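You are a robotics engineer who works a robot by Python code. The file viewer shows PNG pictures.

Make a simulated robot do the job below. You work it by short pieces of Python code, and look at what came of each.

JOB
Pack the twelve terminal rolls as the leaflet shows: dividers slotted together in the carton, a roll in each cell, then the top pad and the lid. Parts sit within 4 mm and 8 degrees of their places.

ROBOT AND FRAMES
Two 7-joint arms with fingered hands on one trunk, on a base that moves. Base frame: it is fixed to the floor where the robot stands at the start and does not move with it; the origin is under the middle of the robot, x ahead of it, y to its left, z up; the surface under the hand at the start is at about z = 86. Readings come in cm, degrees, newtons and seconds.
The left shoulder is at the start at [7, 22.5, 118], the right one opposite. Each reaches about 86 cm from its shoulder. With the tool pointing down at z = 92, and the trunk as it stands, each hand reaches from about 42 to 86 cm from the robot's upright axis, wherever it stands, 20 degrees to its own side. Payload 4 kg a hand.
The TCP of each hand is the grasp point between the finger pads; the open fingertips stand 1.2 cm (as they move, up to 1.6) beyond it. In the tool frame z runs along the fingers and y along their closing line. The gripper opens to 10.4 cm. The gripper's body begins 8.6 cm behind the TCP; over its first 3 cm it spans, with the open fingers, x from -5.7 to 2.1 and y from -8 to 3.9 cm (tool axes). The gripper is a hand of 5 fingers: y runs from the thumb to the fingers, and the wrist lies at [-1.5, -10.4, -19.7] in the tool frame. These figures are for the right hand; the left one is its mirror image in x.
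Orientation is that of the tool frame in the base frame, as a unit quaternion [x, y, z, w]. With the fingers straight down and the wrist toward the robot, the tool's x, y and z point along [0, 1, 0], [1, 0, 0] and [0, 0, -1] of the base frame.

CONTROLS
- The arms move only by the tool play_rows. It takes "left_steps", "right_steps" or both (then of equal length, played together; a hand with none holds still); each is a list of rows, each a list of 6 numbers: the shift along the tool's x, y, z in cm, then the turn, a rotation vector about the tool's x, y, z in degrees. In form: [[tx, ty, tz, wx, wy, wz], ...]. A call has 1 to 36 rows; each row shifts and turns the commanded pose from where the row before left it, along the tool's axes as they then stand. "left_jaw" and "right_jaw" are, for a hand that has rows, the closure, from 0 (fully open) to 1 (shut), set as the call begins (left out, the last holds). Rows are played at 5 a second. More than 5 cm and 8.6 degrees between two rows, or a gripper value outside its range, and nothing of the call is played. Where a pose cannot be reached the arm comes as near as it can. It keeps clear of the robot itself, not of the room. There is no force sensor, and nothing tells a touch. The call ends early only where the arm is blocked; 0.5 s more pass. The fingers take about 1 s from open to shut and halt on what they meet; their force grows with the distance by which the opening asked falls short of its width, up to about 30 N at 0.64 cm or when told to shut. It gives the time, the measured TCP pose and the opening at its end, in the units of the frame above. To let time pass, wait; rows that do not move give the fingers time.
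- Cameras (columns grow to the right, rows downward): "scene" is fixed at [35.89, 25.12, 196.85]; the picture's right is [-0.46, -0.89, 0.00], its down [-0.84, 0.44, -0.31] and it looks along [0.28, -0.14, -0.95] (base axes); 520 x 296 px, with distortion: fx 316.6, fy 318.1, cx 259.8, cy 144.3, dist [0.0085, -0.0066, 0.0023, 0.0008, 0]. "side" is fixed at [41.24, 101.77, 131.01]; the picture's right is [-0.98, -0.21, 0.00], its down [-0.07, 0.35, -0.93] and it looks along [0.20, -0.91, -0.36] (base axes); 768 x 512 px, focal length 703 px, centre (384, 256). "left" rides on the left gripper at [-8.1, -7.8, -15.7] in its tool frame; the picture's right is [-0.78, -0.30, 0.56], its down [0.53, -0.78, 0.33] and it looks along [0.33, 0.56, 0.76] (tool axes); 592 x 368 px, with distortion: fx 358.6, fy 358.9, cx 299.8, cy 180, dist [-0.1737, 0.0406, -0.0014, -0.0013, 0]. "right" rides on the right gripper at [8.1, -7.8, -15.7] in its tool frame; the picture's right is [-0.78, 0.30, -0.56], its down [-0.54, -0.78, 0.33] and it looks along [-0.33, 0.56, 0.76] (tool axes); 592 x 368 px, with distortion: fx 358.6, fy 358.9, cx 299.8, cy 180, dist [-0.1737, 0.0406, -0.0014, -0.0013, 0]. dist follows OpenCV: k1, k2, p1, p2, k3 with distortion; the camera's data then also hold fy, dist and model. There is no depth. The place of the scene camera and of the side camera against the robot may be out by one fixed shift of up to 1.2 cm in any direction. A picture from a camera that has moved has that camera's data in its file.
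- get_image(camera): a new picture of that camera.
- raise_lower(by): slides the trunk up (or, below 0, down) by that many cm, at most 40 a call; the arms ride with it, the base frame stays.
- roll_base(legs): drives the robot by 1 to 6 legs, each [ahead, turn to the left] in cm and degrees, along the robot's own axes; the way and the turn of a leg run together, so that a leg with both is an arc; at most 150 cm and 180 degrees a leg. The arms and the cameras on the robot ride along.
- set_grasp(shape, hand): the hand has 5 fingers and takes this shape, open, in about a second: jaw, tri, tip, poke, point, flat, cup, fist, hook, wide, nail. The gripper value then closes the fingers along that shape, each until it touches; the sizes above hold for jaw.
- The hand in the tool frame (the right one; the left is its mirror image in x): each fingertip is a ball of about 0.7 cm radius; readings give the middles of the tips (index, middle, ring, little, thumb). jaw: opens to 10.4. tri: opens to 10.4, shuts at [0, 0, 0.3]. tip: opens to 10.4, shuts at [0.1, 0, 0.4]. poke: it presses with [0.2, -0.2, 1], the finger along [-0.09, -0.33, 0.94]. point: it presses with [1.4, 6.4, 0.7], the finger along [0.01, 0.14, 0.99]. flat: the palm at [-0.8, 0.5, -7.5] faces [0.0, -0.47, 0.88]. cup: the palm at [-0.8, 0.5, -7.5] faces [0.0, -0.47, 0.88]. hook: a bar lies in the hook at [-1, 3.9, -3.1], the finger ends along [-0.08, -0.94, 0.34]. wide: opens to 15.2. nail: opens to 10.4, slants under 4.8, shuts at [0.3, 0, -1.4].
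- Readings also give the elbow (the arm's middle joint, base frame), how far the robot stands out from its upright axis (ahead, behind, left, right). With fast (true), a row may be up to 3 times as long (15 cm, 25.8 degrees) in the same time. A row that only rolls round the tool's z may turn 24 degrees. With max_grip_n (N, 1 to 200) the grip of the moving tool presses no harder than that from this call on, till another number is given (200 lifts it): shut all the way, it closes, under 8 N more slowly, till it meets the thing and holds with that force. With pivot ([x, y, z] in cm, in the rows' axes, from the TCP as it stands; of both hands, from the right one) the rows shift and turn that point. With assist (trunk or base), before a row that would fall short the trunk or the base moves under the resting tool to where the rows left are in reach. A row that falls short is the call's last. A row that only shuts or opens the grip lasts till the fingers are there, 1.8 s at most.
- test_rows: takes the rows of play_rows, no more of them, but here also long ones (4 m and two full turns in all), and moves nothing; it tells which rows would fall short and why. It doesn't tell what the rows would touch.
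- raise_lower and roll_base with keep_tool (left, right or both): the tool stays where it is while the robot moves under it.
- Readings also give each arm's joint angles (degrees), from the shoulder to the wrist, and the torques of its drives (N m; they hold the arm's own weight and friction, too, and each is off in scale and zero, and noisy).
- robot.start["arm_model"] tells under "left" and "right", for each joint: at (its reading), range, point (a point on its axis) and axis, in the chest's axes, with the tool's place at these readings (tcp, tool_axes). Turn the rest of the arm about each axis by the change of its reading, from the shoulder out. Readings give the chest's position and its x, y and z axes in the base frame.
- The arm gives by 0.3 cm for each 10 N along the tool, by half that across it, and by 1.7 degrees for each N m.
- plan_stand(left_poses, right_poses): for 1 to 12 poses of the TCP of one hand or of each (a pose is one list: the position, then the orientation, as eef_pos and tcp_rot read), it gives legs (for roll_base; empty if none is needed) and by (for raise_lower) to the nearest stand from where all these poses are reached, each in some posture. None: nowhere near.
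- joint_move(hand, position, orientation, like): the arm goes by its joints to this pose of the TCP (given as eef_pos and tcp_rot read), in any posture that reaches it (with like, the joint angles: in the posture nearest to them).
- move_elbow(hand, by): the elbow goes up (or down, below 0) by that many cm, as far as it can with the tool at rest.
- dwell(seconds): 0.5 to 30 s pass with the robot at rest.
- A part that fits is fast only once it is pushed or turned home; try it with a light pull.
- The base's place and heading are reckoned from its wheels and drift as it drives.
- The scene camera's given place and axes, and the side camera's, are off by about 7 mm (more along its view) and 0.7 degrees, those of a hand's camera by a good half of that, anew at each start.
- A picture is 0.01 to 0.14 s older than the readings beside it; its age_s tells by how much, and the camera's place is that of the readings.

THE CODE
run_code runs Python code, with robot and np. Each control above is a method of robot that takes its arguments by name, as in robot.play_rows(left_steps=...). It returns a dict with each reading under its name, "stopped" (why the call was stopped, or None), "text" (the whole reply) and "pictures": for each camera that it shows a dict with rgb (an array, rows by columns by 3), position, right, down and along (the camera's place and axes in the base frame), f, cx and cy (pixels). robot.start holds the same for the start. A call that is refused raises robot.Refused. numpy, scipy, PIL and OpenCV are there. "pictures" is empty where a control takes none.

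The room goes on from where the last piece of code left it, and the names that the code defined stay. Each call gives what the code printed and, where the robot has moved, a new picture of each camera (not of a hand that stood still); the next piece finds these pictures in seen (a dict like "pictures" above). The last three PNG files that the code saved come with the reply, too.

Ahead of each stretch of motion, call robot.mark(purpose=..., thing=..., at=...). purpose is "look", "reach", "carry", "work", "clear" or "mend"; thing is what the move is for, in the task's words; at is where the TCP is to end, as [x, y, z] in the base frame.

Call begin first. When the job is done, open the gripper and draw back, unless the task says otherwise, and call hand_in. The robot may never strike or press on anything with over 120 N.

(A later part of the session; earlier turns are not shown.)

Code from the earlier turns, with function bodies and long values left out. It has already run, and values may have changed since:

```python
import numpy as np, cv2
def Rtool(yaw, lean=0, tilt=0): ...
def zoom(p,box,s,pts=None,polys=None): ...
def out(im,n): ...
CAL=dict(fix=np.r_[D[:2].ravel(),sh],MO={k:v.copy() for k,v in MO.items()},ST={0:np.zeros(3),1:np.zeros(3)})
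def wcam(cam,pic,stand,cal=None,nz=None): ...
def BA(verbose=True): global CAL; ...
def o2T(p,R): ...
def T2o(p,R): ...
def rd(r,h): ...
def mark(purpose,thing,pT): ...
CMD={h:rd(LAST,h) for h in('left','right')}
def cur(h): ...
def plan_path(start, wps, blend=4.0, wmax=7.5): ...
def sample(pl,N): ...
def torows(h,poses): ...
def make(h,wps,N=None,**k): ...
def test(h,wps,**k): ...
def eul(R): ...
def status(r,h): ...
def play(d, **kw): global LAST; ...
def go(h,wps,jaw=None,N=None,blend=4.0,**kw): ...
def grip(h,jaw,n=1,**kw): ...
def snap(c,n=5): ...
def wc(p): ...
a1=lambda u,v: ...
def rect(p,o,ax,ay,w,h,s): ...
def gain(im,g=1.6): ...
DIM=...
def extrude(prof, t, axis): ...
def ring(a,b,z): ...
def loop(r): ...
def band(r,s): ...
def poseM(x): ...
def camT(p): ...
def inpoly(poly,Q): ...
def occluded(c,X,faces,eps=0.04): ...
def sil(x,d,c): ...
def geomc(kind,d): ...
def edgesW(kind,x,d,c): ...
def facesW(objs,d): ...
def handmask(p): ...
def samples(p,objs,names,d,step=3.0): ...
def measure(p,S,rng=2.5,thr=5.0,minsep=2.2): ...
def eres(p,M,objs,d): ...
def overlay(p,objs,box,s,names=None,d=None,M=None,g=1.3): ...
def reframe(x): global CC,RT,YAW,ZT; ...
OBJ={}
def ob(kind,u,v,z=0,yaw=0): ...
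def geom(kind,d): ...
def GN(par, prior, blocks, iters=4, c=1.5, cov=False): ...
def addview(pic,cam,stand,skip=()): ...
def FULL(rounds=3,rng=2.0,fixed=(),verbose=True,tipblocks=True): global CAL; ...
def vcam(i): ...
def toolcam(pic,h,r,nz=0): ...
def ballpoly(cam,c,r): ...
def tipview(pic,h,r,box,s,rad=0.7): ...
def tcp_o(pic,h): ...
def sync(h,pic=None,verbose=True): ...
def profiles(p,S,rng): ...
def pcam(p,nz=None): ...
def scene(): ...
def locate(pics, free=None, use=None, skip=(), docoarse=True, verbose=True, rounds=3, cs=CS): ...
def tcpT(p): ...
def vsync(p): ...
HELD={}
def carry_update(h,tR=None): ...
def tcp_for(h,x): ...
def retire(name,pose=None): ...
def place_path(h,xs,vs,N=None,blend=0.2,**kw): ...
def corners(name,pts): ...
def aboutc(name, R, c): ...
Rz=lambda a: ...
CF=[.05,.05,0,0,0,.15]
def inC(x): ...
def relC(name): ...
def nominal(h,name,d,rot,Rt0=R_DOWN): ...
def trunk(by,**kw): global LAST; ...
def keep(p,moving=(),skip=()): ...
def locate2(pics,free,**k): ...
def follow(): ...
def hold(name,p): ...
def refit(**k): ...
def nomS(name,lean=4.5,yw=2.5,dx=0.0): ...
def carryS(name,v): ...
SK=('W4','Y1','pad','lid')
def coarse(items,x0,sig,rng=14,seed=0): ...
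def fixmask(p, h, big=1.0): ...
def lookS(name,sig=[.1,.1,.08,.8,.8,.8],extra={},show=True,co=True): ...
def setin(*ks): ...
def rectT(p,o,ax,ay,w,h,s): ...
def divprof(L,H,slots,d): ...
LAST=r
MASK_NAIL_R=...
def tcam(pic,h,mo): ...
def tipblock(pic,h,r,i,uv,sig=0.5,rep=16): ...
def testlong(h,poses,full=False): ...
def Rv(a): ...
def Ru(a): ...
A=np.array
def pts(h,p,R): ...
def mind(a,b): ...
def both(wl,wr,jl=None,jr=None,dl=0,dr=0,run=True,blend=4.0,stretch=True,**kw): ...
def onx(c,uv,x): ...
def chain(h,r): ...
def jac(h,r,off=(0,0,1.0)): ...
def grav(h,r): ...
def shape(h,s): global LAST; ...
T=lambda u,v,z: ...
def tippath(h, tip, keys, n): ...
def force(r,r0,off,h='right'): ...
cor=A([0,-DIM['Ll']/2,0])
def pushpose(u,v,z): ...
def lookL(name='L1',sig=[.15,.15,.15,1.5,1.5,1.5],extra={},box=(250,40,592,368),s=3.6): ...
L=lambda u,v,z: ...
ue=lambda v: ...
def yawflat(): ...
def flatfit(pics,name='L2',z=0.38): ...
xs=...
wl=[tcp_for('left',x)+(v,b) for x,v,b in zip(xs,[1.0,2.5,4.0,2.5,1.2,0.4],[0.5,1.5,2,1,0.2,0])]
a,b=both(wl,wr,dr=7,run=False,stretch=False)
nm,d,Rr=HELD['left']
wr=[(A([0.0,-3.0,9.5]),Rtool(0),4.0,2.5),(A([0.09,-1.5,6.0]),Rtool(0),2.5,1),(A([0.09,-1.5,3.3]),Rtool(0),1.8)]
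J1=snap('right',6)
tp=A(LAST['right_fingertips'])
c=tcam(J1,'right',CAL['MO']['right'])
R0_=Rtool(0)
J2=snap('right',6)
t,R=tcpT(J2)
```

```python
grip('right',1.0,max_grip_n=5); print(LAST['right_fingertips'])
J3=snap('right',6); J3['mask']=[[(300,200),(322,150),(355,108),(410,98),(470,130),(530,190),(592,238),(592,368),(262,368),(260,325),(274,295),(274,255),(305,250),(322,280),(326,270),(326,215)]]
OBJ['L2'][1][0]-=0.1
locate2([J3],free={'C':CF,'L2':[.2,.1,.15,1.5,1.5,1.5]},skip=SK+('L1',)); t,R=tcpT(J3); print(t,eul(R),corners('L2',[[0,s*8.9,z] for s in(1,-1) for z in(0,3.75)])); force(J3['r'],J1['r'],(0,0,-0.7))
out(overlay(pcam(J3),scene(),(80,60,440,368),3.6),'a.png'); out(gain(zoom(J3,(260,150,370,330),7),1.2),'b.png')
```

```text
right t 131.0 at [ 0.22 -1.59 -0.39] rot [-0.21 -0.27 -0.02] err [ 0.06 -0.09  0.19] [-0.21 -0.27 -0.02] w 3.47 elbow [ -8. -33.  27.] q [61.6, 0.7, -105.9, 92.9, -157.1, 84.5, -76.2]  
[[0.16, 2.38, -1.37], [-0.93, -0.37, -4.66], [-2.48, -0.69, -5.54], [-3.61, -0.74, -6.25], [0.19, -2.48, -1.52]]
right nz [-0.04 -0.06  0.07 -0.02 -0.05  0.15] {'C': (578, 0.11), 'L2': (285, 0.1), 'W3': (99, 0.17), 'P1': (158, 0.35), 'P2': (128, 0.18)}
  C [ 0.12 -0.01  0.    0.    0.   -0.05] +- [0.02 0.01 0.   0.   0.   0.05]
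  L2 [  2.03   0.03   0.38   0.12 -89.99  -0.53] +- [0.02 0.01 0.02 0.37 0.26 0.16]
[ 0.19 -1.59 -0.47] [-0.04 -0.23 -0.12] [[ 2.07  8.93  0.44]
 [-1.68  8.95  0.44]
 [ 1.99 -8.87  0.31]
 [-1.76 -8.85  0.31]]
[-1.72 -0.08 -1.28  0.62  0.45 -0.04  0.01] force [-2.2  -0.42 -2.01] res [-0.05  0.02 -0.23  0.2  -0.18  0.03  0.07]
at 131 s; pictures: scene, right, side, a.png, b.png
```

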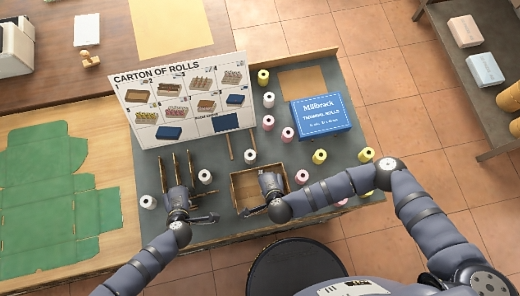

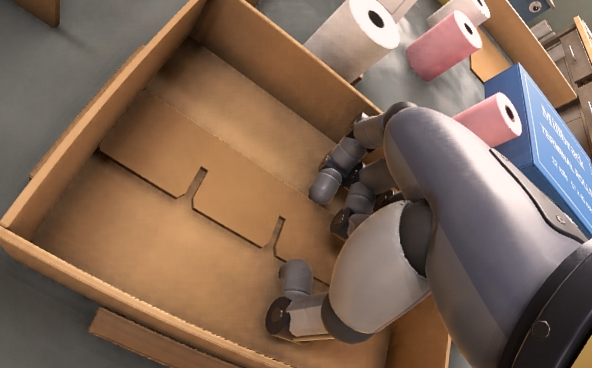

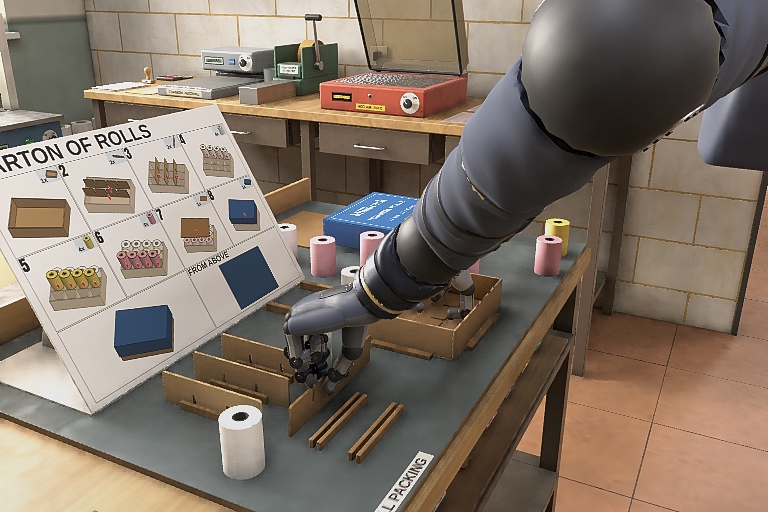

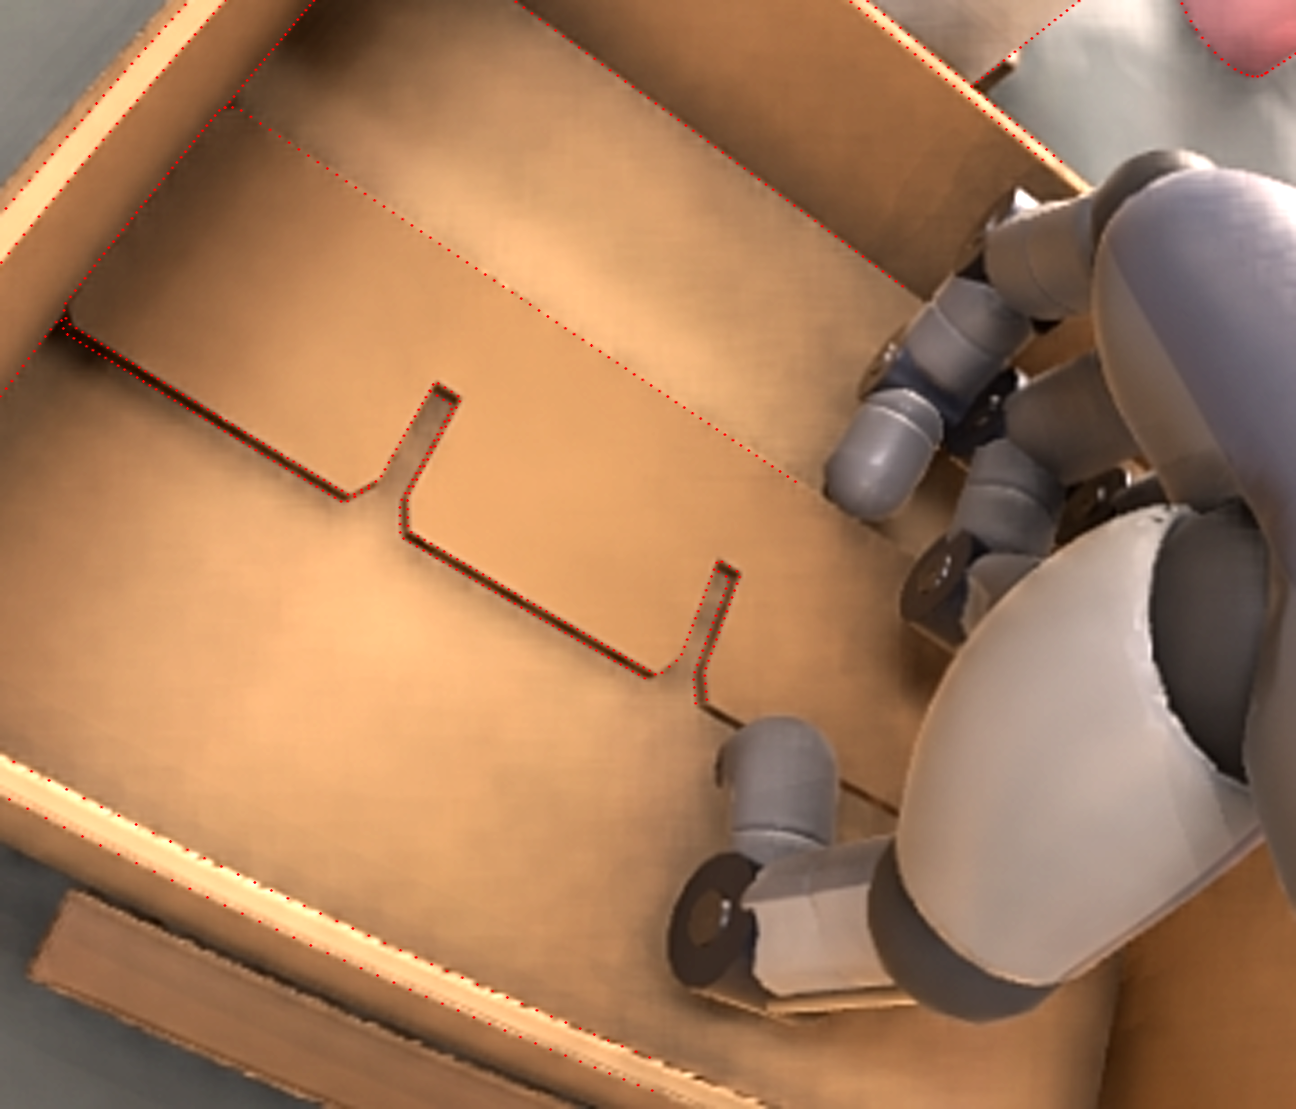

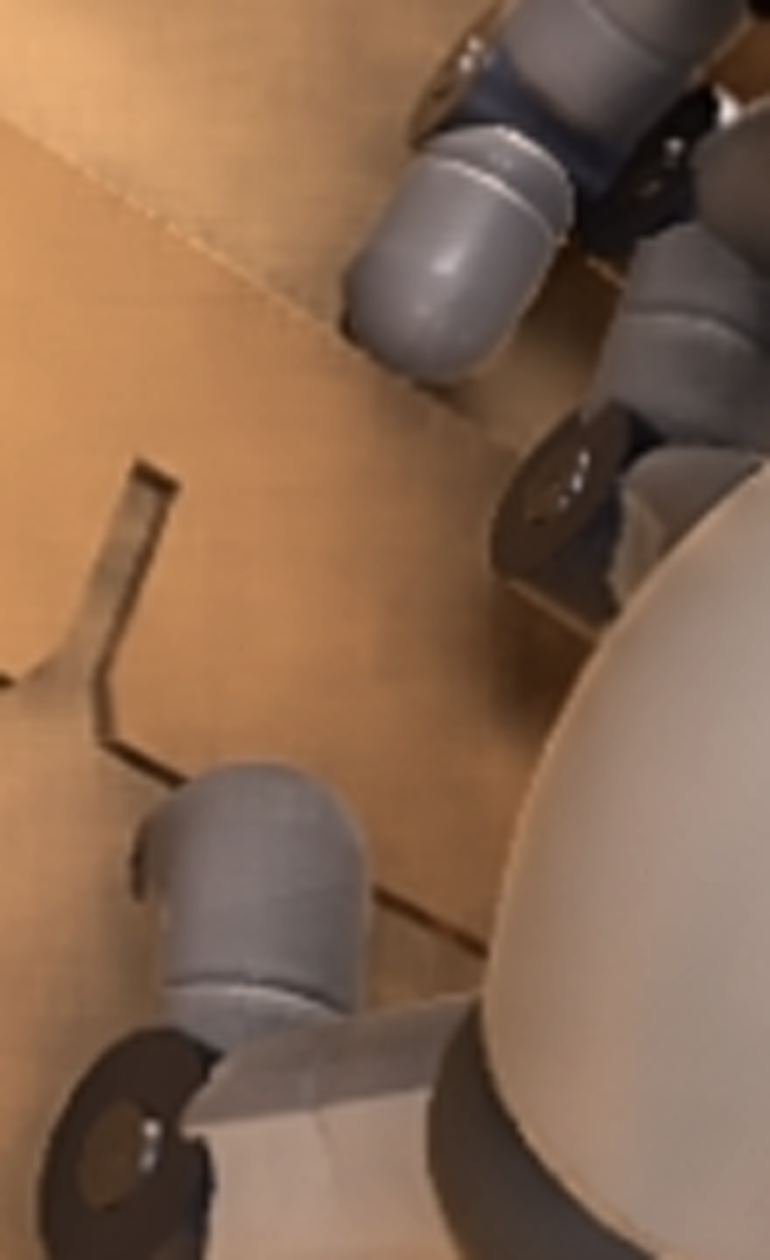

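```python
tJ,RJ=tcpT(J3); pc,Rc_=cur('right'); hold('L2',J3)
piv=A([0.15,8.93,0.23])
def rolled(th,dv=0,dz=0): return (piv+Ru(-th)@(tJ-piv)+[0,dv,dz],Ru(-th)@RJ)
CMD['right']=T2o(tJ+[0,0,-0.09],RJ)
mark('mend','long divider',rolled(15,-0.3,4)[0])
go('right',[rolled(2,-0.02)+(0.3,0),rolled(5.5,-0.06)+(0.5,)],blend=0); carry_update('right')
MASK_NAILC_R=J3['mask']
def lookR(name='L2',sig=[.2,.15,.3,2,2,2],skip=(),box=(60,40,440,368),s=3.4,mask=None,extra={}):
    p=snap('right',6); p['mask']=mask or MASK_NAILC_R; locate2([p],free={'C':CF,name:sig,**extra},skip=SK+tuple(skip)); hold(name,p); vsync(p); print(LAST['right_fingertips'])
    out(overlay(pcam(p),scene(),box,s),'a.png'); return p
J4=lookR(skip=('L1',)); print(corners('L2',[[0,s*8.9,z] for s in(1,-1) for z in(0,3.75)])); out(gain(zoom(J4,(260,150,370,330),7),1.2),'b.png')
```

```text
in hand [ 1.62  1.84 -0.84] [  0.25 -89.76  -0.47]
right t 132.3 at [ 0.09 -1.87  0.74] rot [-5.71 -0.08 -0.04] err [-0.1 -0.2  0.2] [-0.17  0.15  0.06] w 3.2 elbow [ -8. -32.  27.] q [61.3, -1.9, -104.2, 91.2, -155.5, 90.2, -80.7]  
right nz [-0.06 -0.06  0.18  0.09 -0.09  0.15] {'C': (616, 0.12), 'L2': (246, 0.12), 'W3': (109, 0.2), 'P1': (157, 0.3), 'P2': (109, 0.13)}
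  C [ 0.12 -0.02  0.    0.    0.   -0.06] +- [0.02 0.01 0.   0.   0.   0.05]
  L2 [  1.9   -0.05   1.2   -3.99 -90.46   3.94] +- [0.02 0.01 0.03 0.41 0.32 0.18]
in hand [ 1.63  1.83 -0.81] [  0.45 -90.47  -0.18]
seen TCP [ 0.07 -1.74  0.55] [-5.44 -0.07 -0.23] minus cmd [-0.12 -0.07  0.01] [ 0.1   0.17 -0.13]
[[0.22, 2.26, -1.26], [-0.81, -0.41, -5.68], [-2.56, -0.63, -6.26], [-3.7, -0.65, -6.93], [0.19, -2.48, -1.52]]
[[ 1.91  8.82  0.42]
 [-1.84  8.82  0.39]
 [ 1.89 -8.91  1.98]
 [-1.86 -8.91  1.95]]
at 132 s; pictures: scene, right, side, a.png, b.png
```

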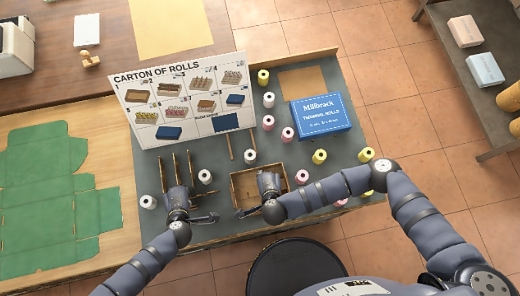

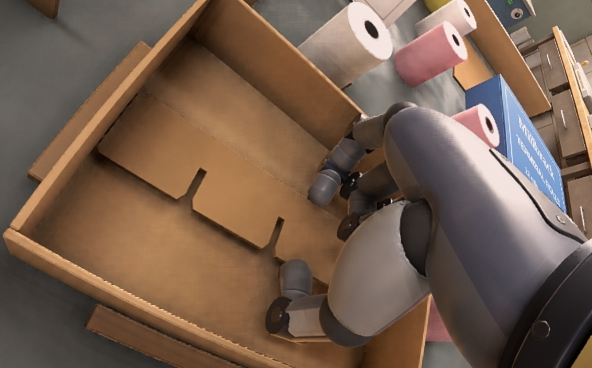

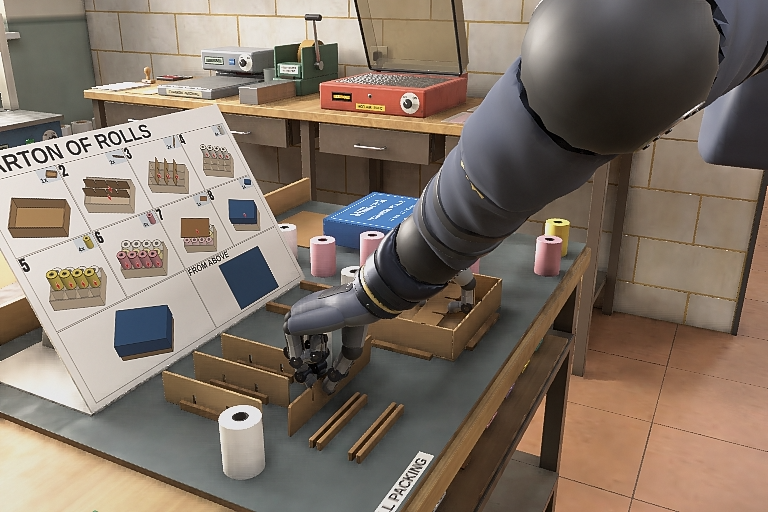

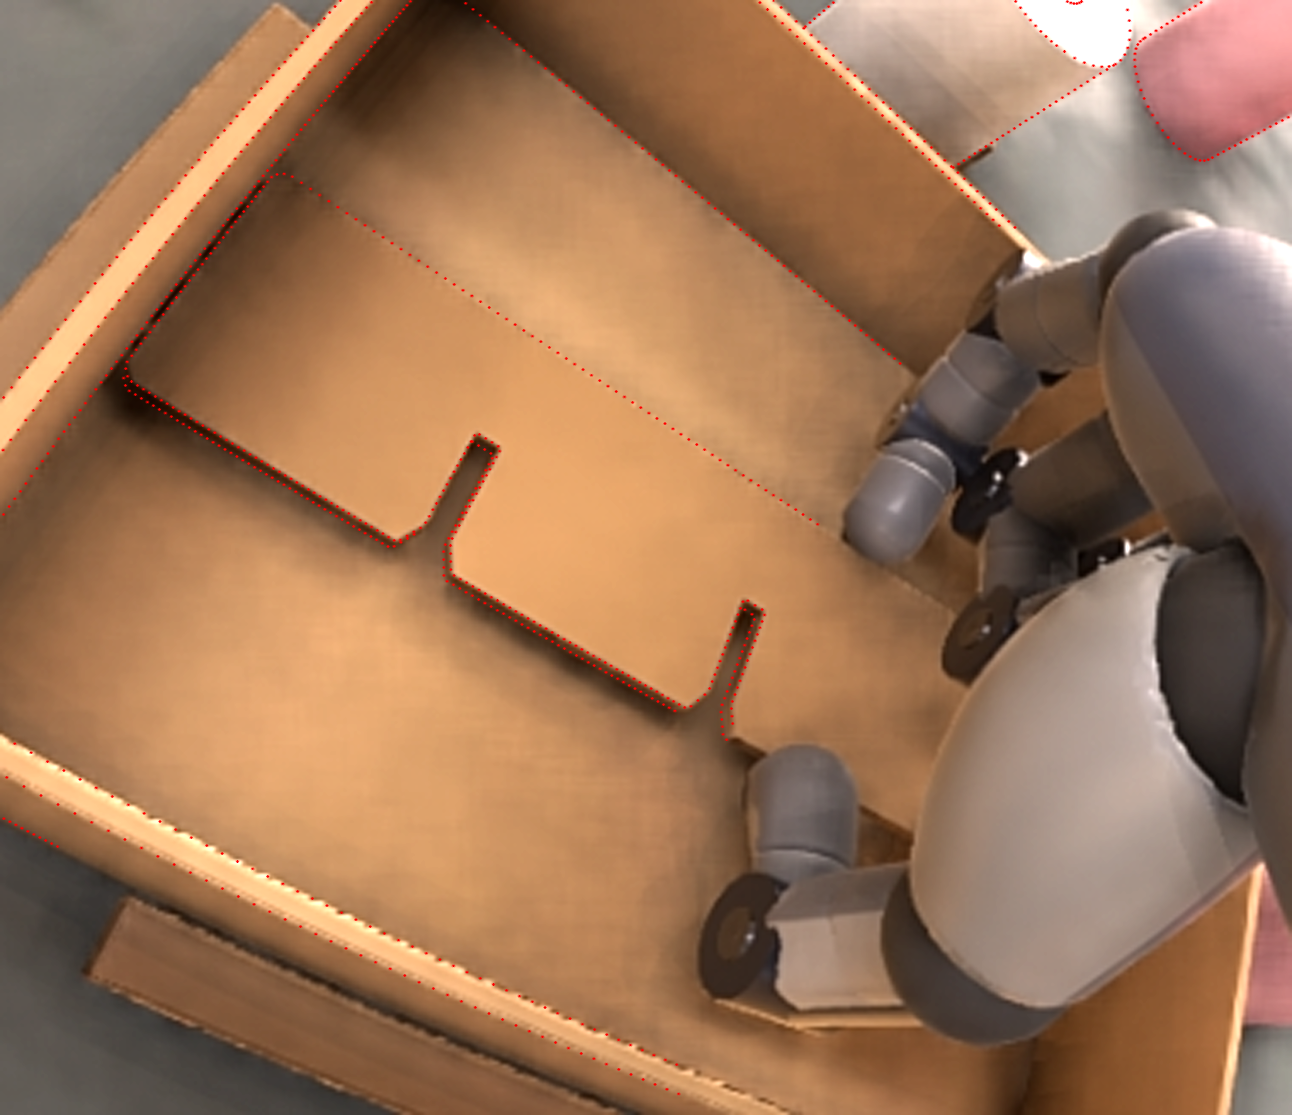

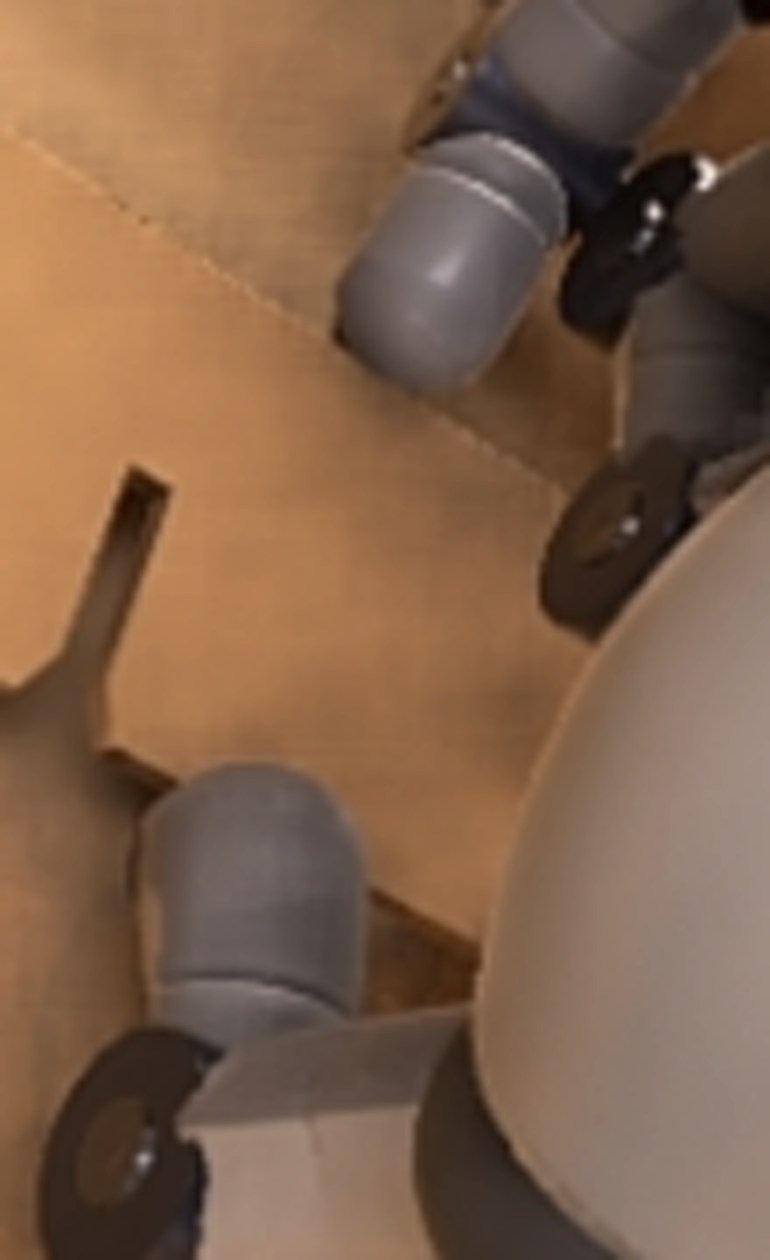

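```python
tJ0,RJ0=tJ.copy(),RJ.copy()
def rolled(th,dv=0,dz=0): return (piv+Ru(-th)@(tJ0-piv)+[-0.05,dv,dz],Ru(-th)@RJ0)
go('right',[rolled(10,-0.15)+(0.7,0.1),rolled(14.5,-0.3,0.3)+(0.8,0.2),rolled(15,-0.5,1.5)+(0.8,0.3),rolled(15,-0.9,4.8)+(0.9,)],blend=0); carry_update('right')
J5=lookR(skip=('L1',),sig=[.2,.15,.3,3,2,3]); print(corners('L2',[[0,s*8.9,z] for s in(1,-1) for z in(0,3.75)])); out(np.hstack([gain(zoom(j,(260,150,370,330),6),1.2) for j in(J4,J5)]),'b.png')
```

```text
right t 134.7 at [ 0.08 -2.32  7.14] rot [-15.31  -0.1   -0.06] err [-0.05 -0.01  0.06] [-0.27  0.15 -0.01] w 3.19 elbow [ -7. -29.  30.] q [65.6, -5.9, -98.5, 92.9, -150.0, 104.6, -88.9]  
right nz [-0.06  0.06 -0.06 -0.09 -0.01  0.11] {'C': (571, 0.11), 'L2': (201, 0.1), 'W3': (134, 0.15), 'P1': (151, 0.24)}
  C [ 0.11 -0.01  0.    0.    0.   -0.  ] +- [0.01 0.01 0.   0.   0.   0.05]
  L2 [  2.    -0.54   7.11 -14.87 -86.04  14.09] +- [0.02 0.02 0.04 0.42 0.27 0.17]
in hand [ 1.62  1.94 -0.48] [ -2.52 -86.76   2.72]
seen TCP [ 0.06 -2.22  7.07] [-15.24  -0.14  -0.18] minus cmd [-0.08  0.08 -0.01] [-0.2   0.11 -0.13]
[[0.22, 2.26, -1.26], [-0.9, -0.31, -5.87], [-2.44, -0.57, -6.42], [-3.7, -0.65, -6.93], [0.19, -2.48, -1.52]]
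[[ 2.    7.89  4.27]
 [-1.75  7.96  4.47]
 [ 2.   -8.98  9.95]
 [-1.75 -8.91 10.14]]
at 135 s; pictures: scene, right, side, a.png, b.png
```

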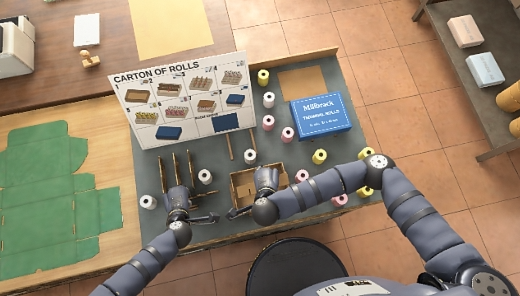

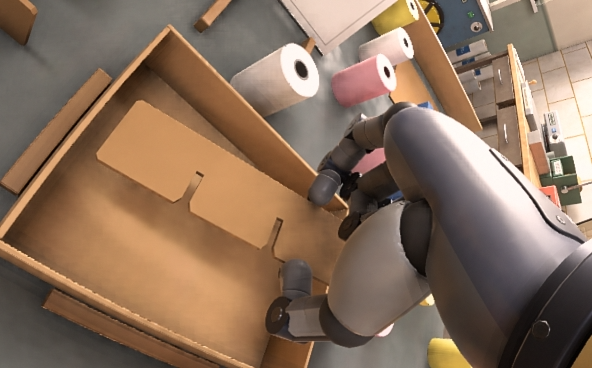

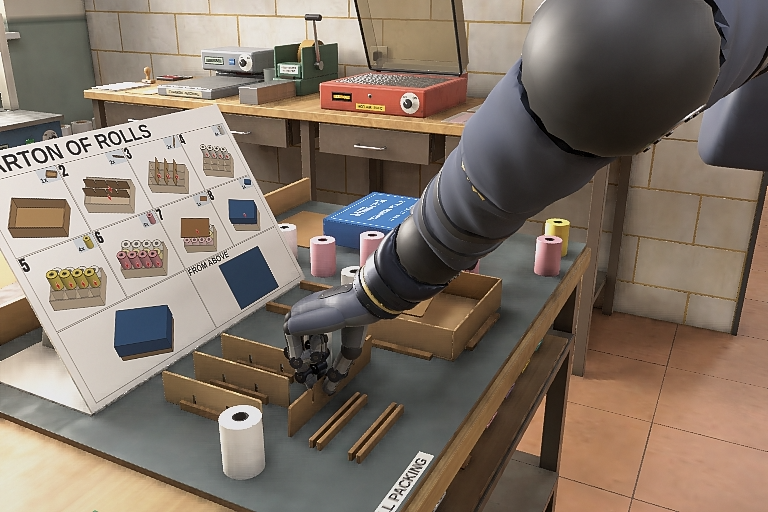

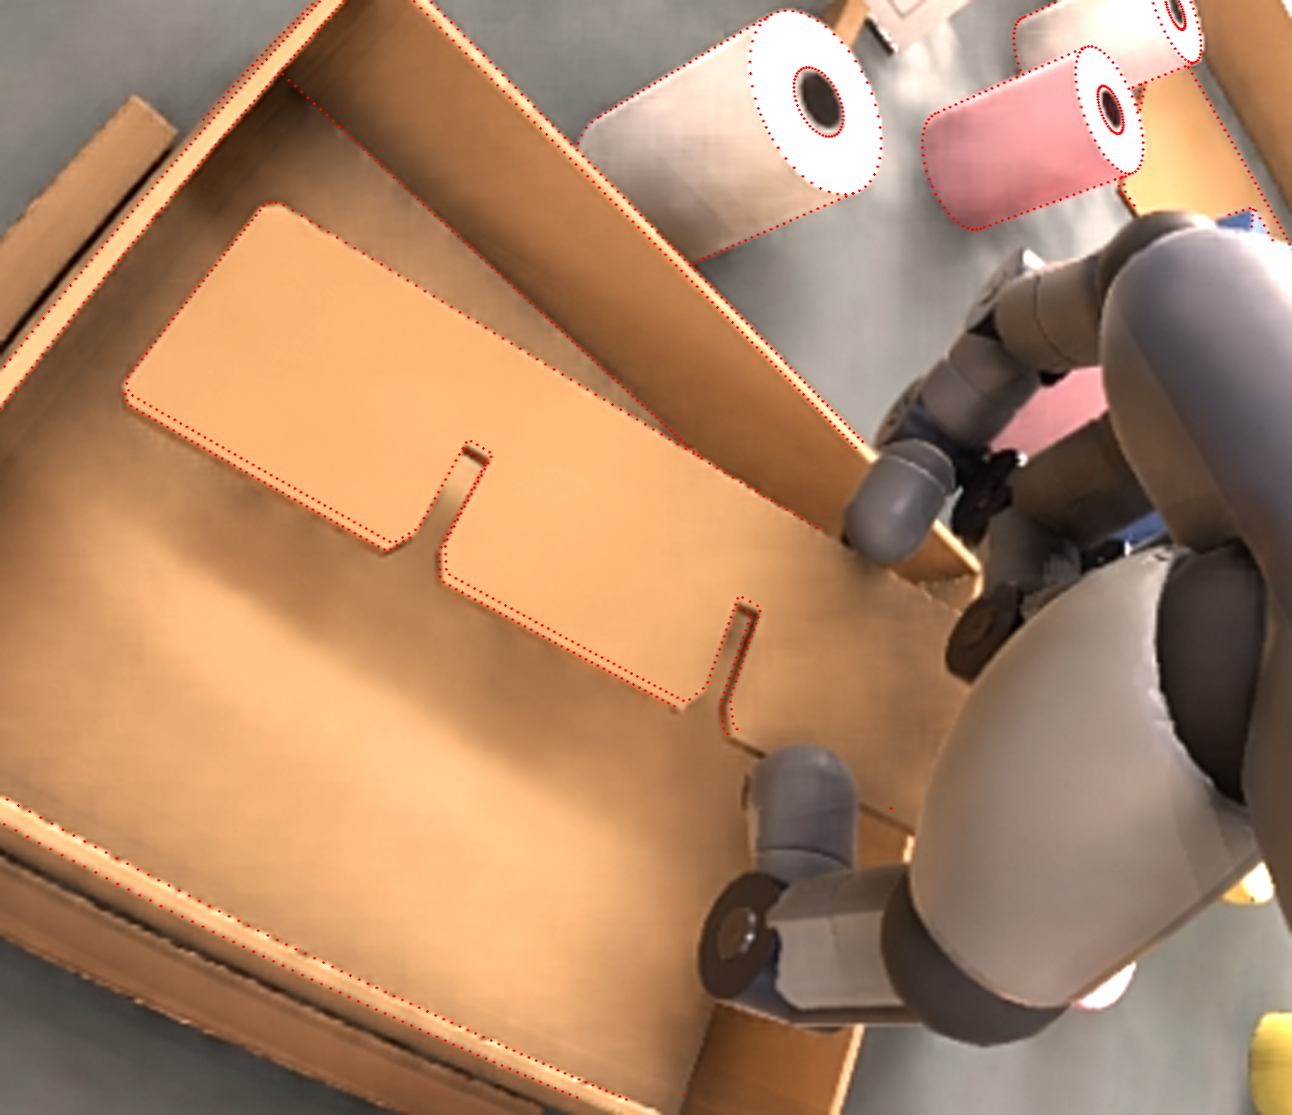

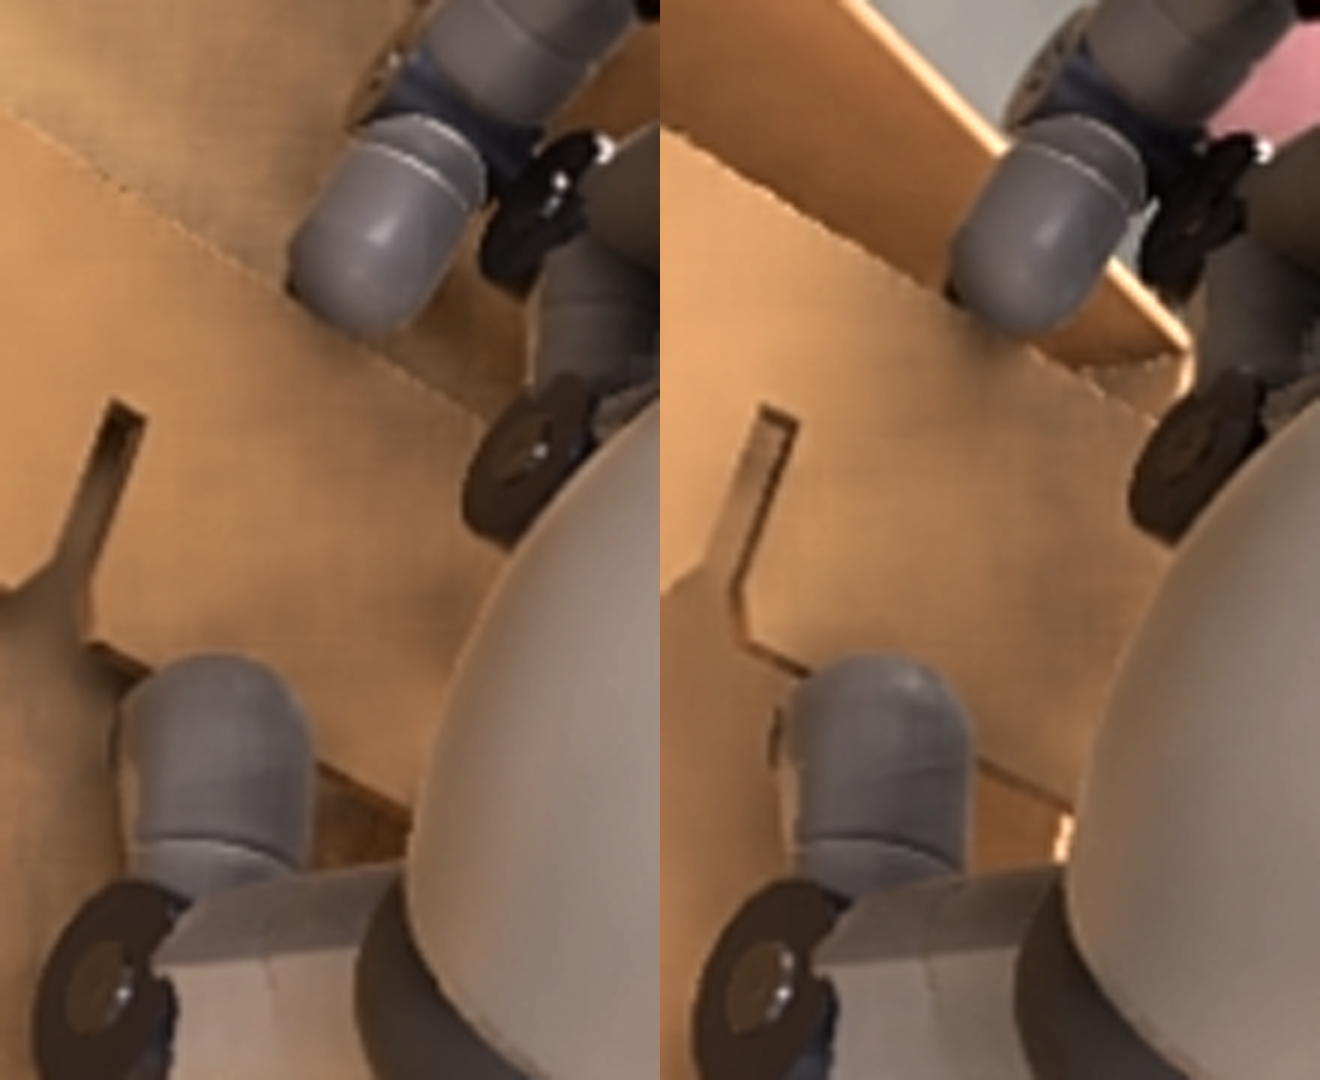

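```python
J5l=lookL(sig=[.15,.15,.1,2,2,2]); print(OBJ['lid'][1])
def flatpose(c,R=np.eye(3)):
    # flat divider with its middle at c, extra rotation R (table axes)
    return aboutc('L2',R@Rv(-90),c)
cm=corners('L2',[[0,0,DIM['H']/2]])[0]; zl=OBJ['lid'][1][2]+DIM['lH']
xr=[flatpose(cm+[0,-0.5,2.2],Ru(-14)),flatpose([5,-8,9.6],Ru(-5)),flatpose([17.5,-25.5,8.8],Ru(2)),flatpose([18.5,-27.0,7.0],Ru(1.5)),flatpose([18.5,-27.1,zl+0.32],Ru(1.0))]
wr=[tcp_for('right',x)+(v,b) for x,v,b in zip(xr,[1.5,3,4,1.5,0.5],[1,3,2,0.4,0])]
x0=OBJ['L1'][1]
xs=[x0+[0,0,2.0,0,0,0],A([2.2,21.0,7.5,0,0,-3]),inC([2.28,1.0,7.5,0,0,-12]),inC([2.28,0,5.0,0,0,-13])]
wl=[tcp_for('left',x)+(v,b) for x,v,b in zip(xs,[1.5,3,4.0,1.5],[0.8,2,1.5,0])]
a,b=both(wl,wr,dl=4,run=False,stretch=False)
for (p,R),(q,Q) in zip(a,b):
    nm,d,Rr=HELD['left']; nm,d2,Rr2=HELD['right']
    print(p.round(1),'L1 right end',(p+R@d+R@Rr@cor).round(1),'| right',q.round(1),'L2 left end',(q+Q@d2+Q@Rr2@A([0,8.9,1.9])).round(1))
```

```text
left nz [-0.02 -0.03 -0.08 -0.08 -0.24 -0.12] {'C': (81, 0.11), 'L1': (278, 0.08), 'S1': (3, 0.35), 'S2': (79, 0.18), 'S3': (169, 0.21), 'W1': (30, 0.11), 'W2': (178, 0.23)}
  L1 [ 2.49 22.86 -0.06 -0.02 -4.08  0.39] +- [0.02 0.01 0.03 0.26 0.14 0.16]
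  C [0.02 0.02 0.   0.   0.   0.01] +- [0.02 0.01 0.   0.   0.   0.13]
in hand [-2.33 -0.47  3.02] [-2.39  3.47 -2.37]
seen TCP [ 2.44 25.08  3.08] [ 2.12 -7.59  2.71] minus cmd [-0.03  0.07 -0.04] [-0.23 -0.06  0.33]
L1 [ 2.47 22.84 -0.06 -0.02 -4.08  0.39] {} [[-0.93, 0.33, 0.39], [0.92, 0.55, 0.43], [2.59, -0.43, -6.56], [3.66, -0.69, -7.02], [-0.05, -0.93, 0.39]]
[ 21.09 -26.99   1.17   0.     0.     0.08]
16 rows ok 12 15 [7.7, 9.8, 12.8, 16.1, 19.1, 22.4, 25.5, 28.4, 29.6, 29.7, 28.6, 27.1, 25.7, 24.7, 24.3, 24.1]
[ 2.4 25.1  3.1] L1 right end [ 2.6 13.9 -0.1] | right [ 0.1 -2.4  7.7] L2 left end [0.1 7.8 5.2]
[ 2.4 25.1  3.1] L1 right end [ 2.6 13.9 -0.1] | right [ 0.3 -3.   9. ] L2 left end [0.3 7.4 7.1]
[ 2.4 25.1  3.1] L1 right end [ 2.6 13.9 -0.1] | right [ 2.  -5.4  9.1] L2 left end [2.  5.  7.9]
[ 2.4 25.1  3.1] L1 right end [ 2.6 13.9 -0.1] | right [ 3.7 -7.8  9.1] L2 left end [3.7 2.6 8.4]
[ 2.4 25.1  4. ] L1 right end [ 2.6 13.9  0.9] | right [  5.5 -10.3   9. ] L2 left end [5.5 0.2 8.8]
[ 2.5 24.9  5.5] L1 right end [ 2.5 13.8  2.4] | right [  7.7 -13.5   8.8] L2 left end [ 7.7 -3.   8.9]
[ 2.5 24.1  7.9] L1 right end [ 2.1 13.   4.8] | right [ 10.  -16.7   8.7] L2 left end [10.1 -6.2  8.9]
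[ 2.5 22.6 10.3] L1 right end [ 1.7 11.5  7.2] | right [ 12.4 -19.9   8.5] L2 left end [12.4 -9.5  9. ]
[ 2.6 19.  10.6] L1 right end [1.5 7.9 7.5] | right [ 14.7 -23.1   8.3] L2 left end [ 14.7 -12.7   9. ]
[ 2.7 15.1 10.6] L1 right end [1.2 4.1 7.5] | right [ 16.4 -25.6   8.1] L2 left end [ 16.4 -15.1   9.1]
[ 2.8 11.2 10.6] L1 right end [1.  0.2 7.5] | right [ 17.5 -27.1   7.7] L2 left end [ 17.5 -16.6   8.8]
[ 2.9  7.4 10.6] L1 right end [ 0.7 -3.5  7.5] | right [ 18.1 -28.1   6.9] L2 left end [ 18.2 -17.6   7.8]
[ 2.9  4.6 10.6] L1 right end [ 0.5 -6.3  7.5] | right [ 18.4 -28.5   6.2] L2 left end [ 18.5 -18.1   7.1]
[ 3.   3.1 10. ] L1 right end [ 0.4 -7.8  6.9] | right [ 18.5 -28.6   5.7] L2 left end [ 18.5 -18.2   6.6]
[3.  2.4 8.8] L1 right end [ 0.3 -8.4  5.6] | right [ 18.5 -28.7   5.2] L2 left end [ 18.5 -18.2   6.1]
[3.  2.1 8.1] L1 right end [ 0.3 -8.7  5. ] | right [ 18.5 -28.7   5.2] L2 left end [ 18.5 -18.2   6.1]
at 135 s; pictures: scene, side, a.png
```

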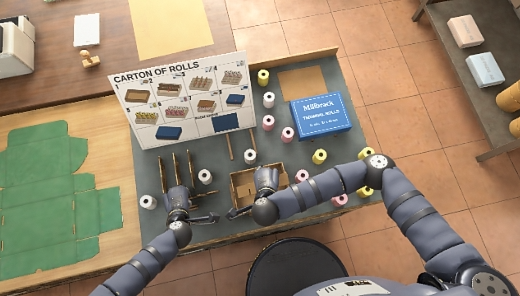

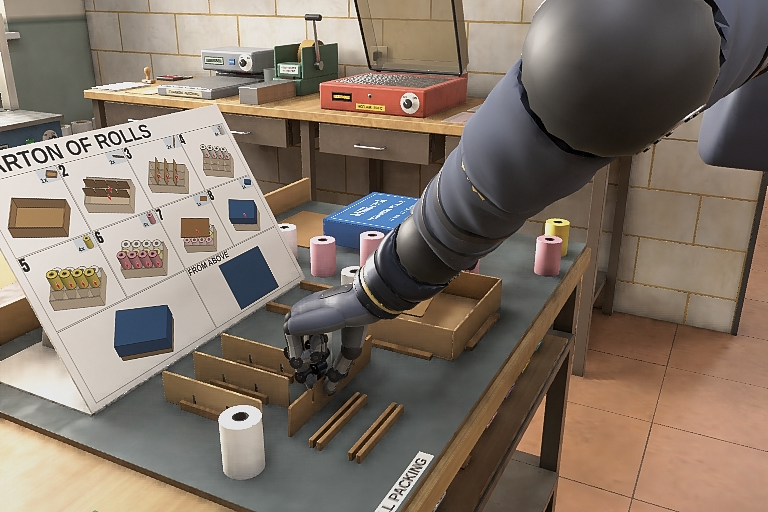

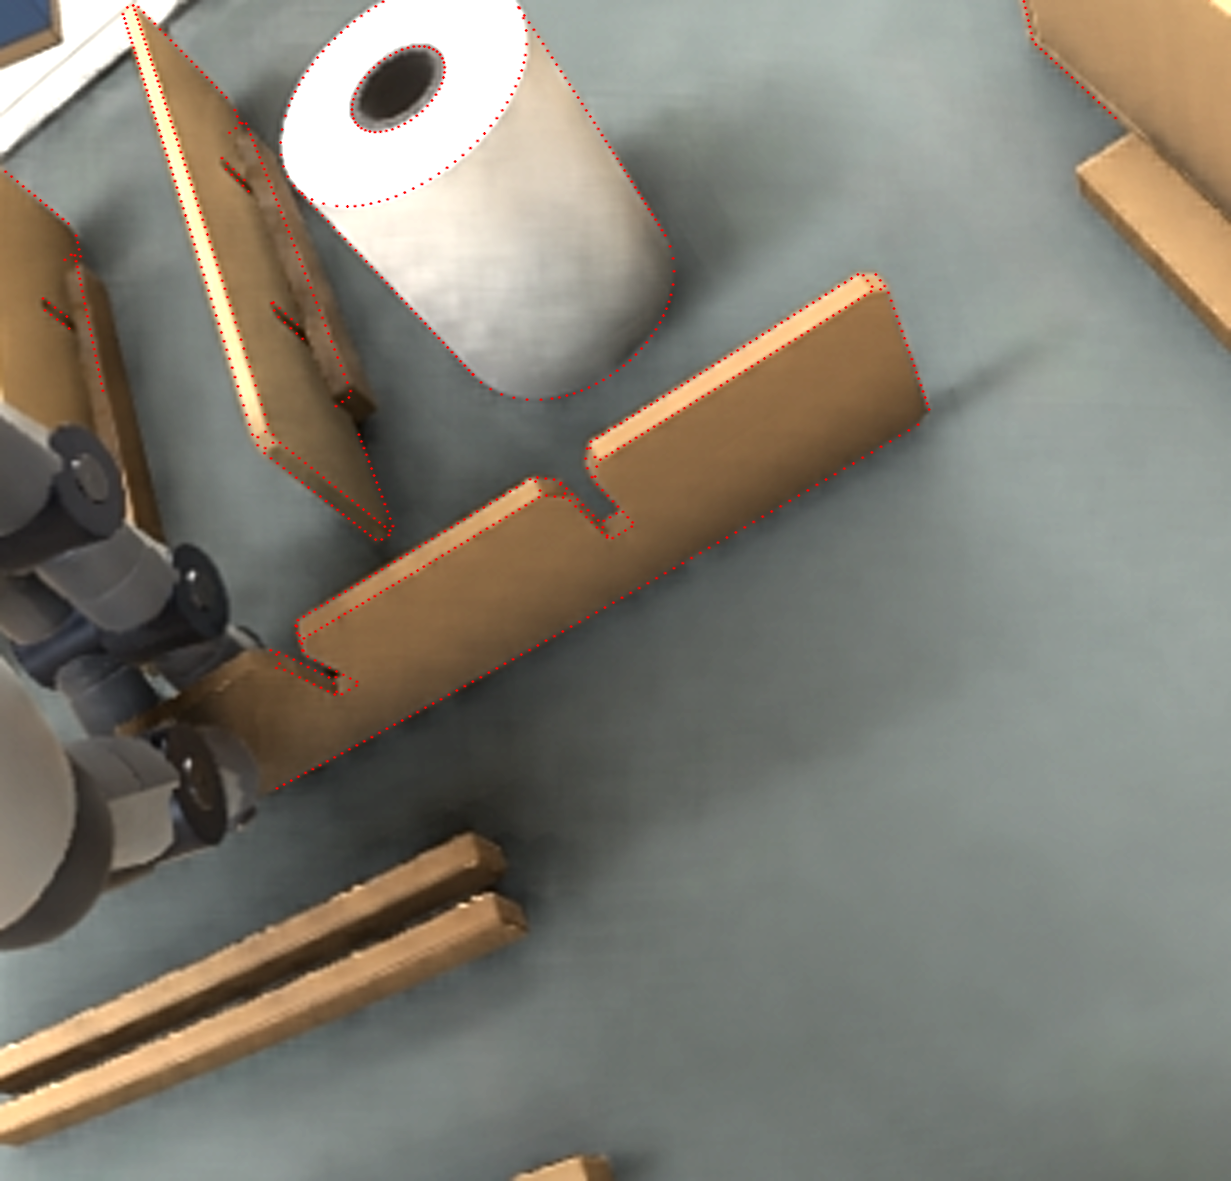

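```python
OBJ['C']=('C',A([0.11,-0.01,0,0,0,0.]))
xs=[x0+[0,0,2.0,0,0,0],A([2.2,21.0,7.5,0,0,-3]),inC([2.28,1.0,7.5,0,0,-12]),inC([2.28,0,5.0,0,0,-13])]
wl=[tcp_for('left',x)+(v,b) for x,v,b in zip(xs,[1.5,3,4.0,1.5],[0.8,2,1.5,0])]
mark('mend','long divider',tcp_for('left',inC([2.28,0,0.25,0,0,0]))[0])
both(wl,wr,dl=4,stretch=False); carry_update('left'); carry_update('right')
K1=lookL(sig=[.15,.15,.15,2,2,2]); print(corners('L1',[[0,s*8.92,0] for s in(1,-1)])-OBJ['C'][1][:3])
K1r=snap('right',6); out(zoom(K1r,(60,40,440,368),3),'b.png')
```

```text
left t 138.5 at [3.01 1.81 8.06] rot [  2.15  -3.67 -10.65] err [-0.06 -0.29 -0.07] [-0.19 -0.12  0.04] w 0.0 elbow [-11.  34.  37.] q [75.8, 48.6, -108.6, 127.3, 21.1, -69.7, 89.0]  
right t 138.5 at [ 18.8  -28.68   5.44] rot [ 4.37 -3.53  0.23] err [ 0.33 -0.01  0.2 ] [ 0.   -0.33  0.51] w 3.19 elbow [-12. -54.  36.] q [73.6, 39.1, -100.1, 90.4, -144.0, 47.6, -104.0]  
left nz [ 0.08 -0.04  0.04  0.09  0.09 -0.04] {'C': (474, 0.13), 'L1': (255, 0.1), 'S2': (1, 0.37), 'S3': (6, 0.29), 'W2': (113, 0.17), 'W3': (78, 0.15), 'P1': (116, 0.19), 'P2': (49, 0.15), 'P3': (97, 0.19), 'Y2': (10, 0.31)}
  L1 [  2.44  -0.12   4.82   2.96   0.09 -11.22] +- [0.02 0.01 0.04 0.28 0.15 0.16]
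  C [ 0.07 -0.    0.    0.    0.   -0.02] +- [0.01 0.01 0.   0.   0.   0.05]
in hand [-2.19 -0.38  3.18] [ 0.85  3.89 -0.6 ]
seen TCP [3.   1.89 8.09] [  2.07  -3.53 -10.78] minus cmd [-0.07 -0.22 -0.04] [-0.25  0.03 -0.09]
L1 [  2.36  -0.11   4.82   2.96   0.09 -11.2 ] {} [[-0.9, 0.51, 0.46], [0.92, 0.55, 0.43], [2.59, -0.43, -6.56], [3.66, -0.69, -7.02], [-0.01, -0.77, 0.28]]
[[ 4.1   8.62  5.28]
 [ 0.63 -8.85  4.36]]
at 139 s; pictures: scene, right, left, side, a.png, b.png
```

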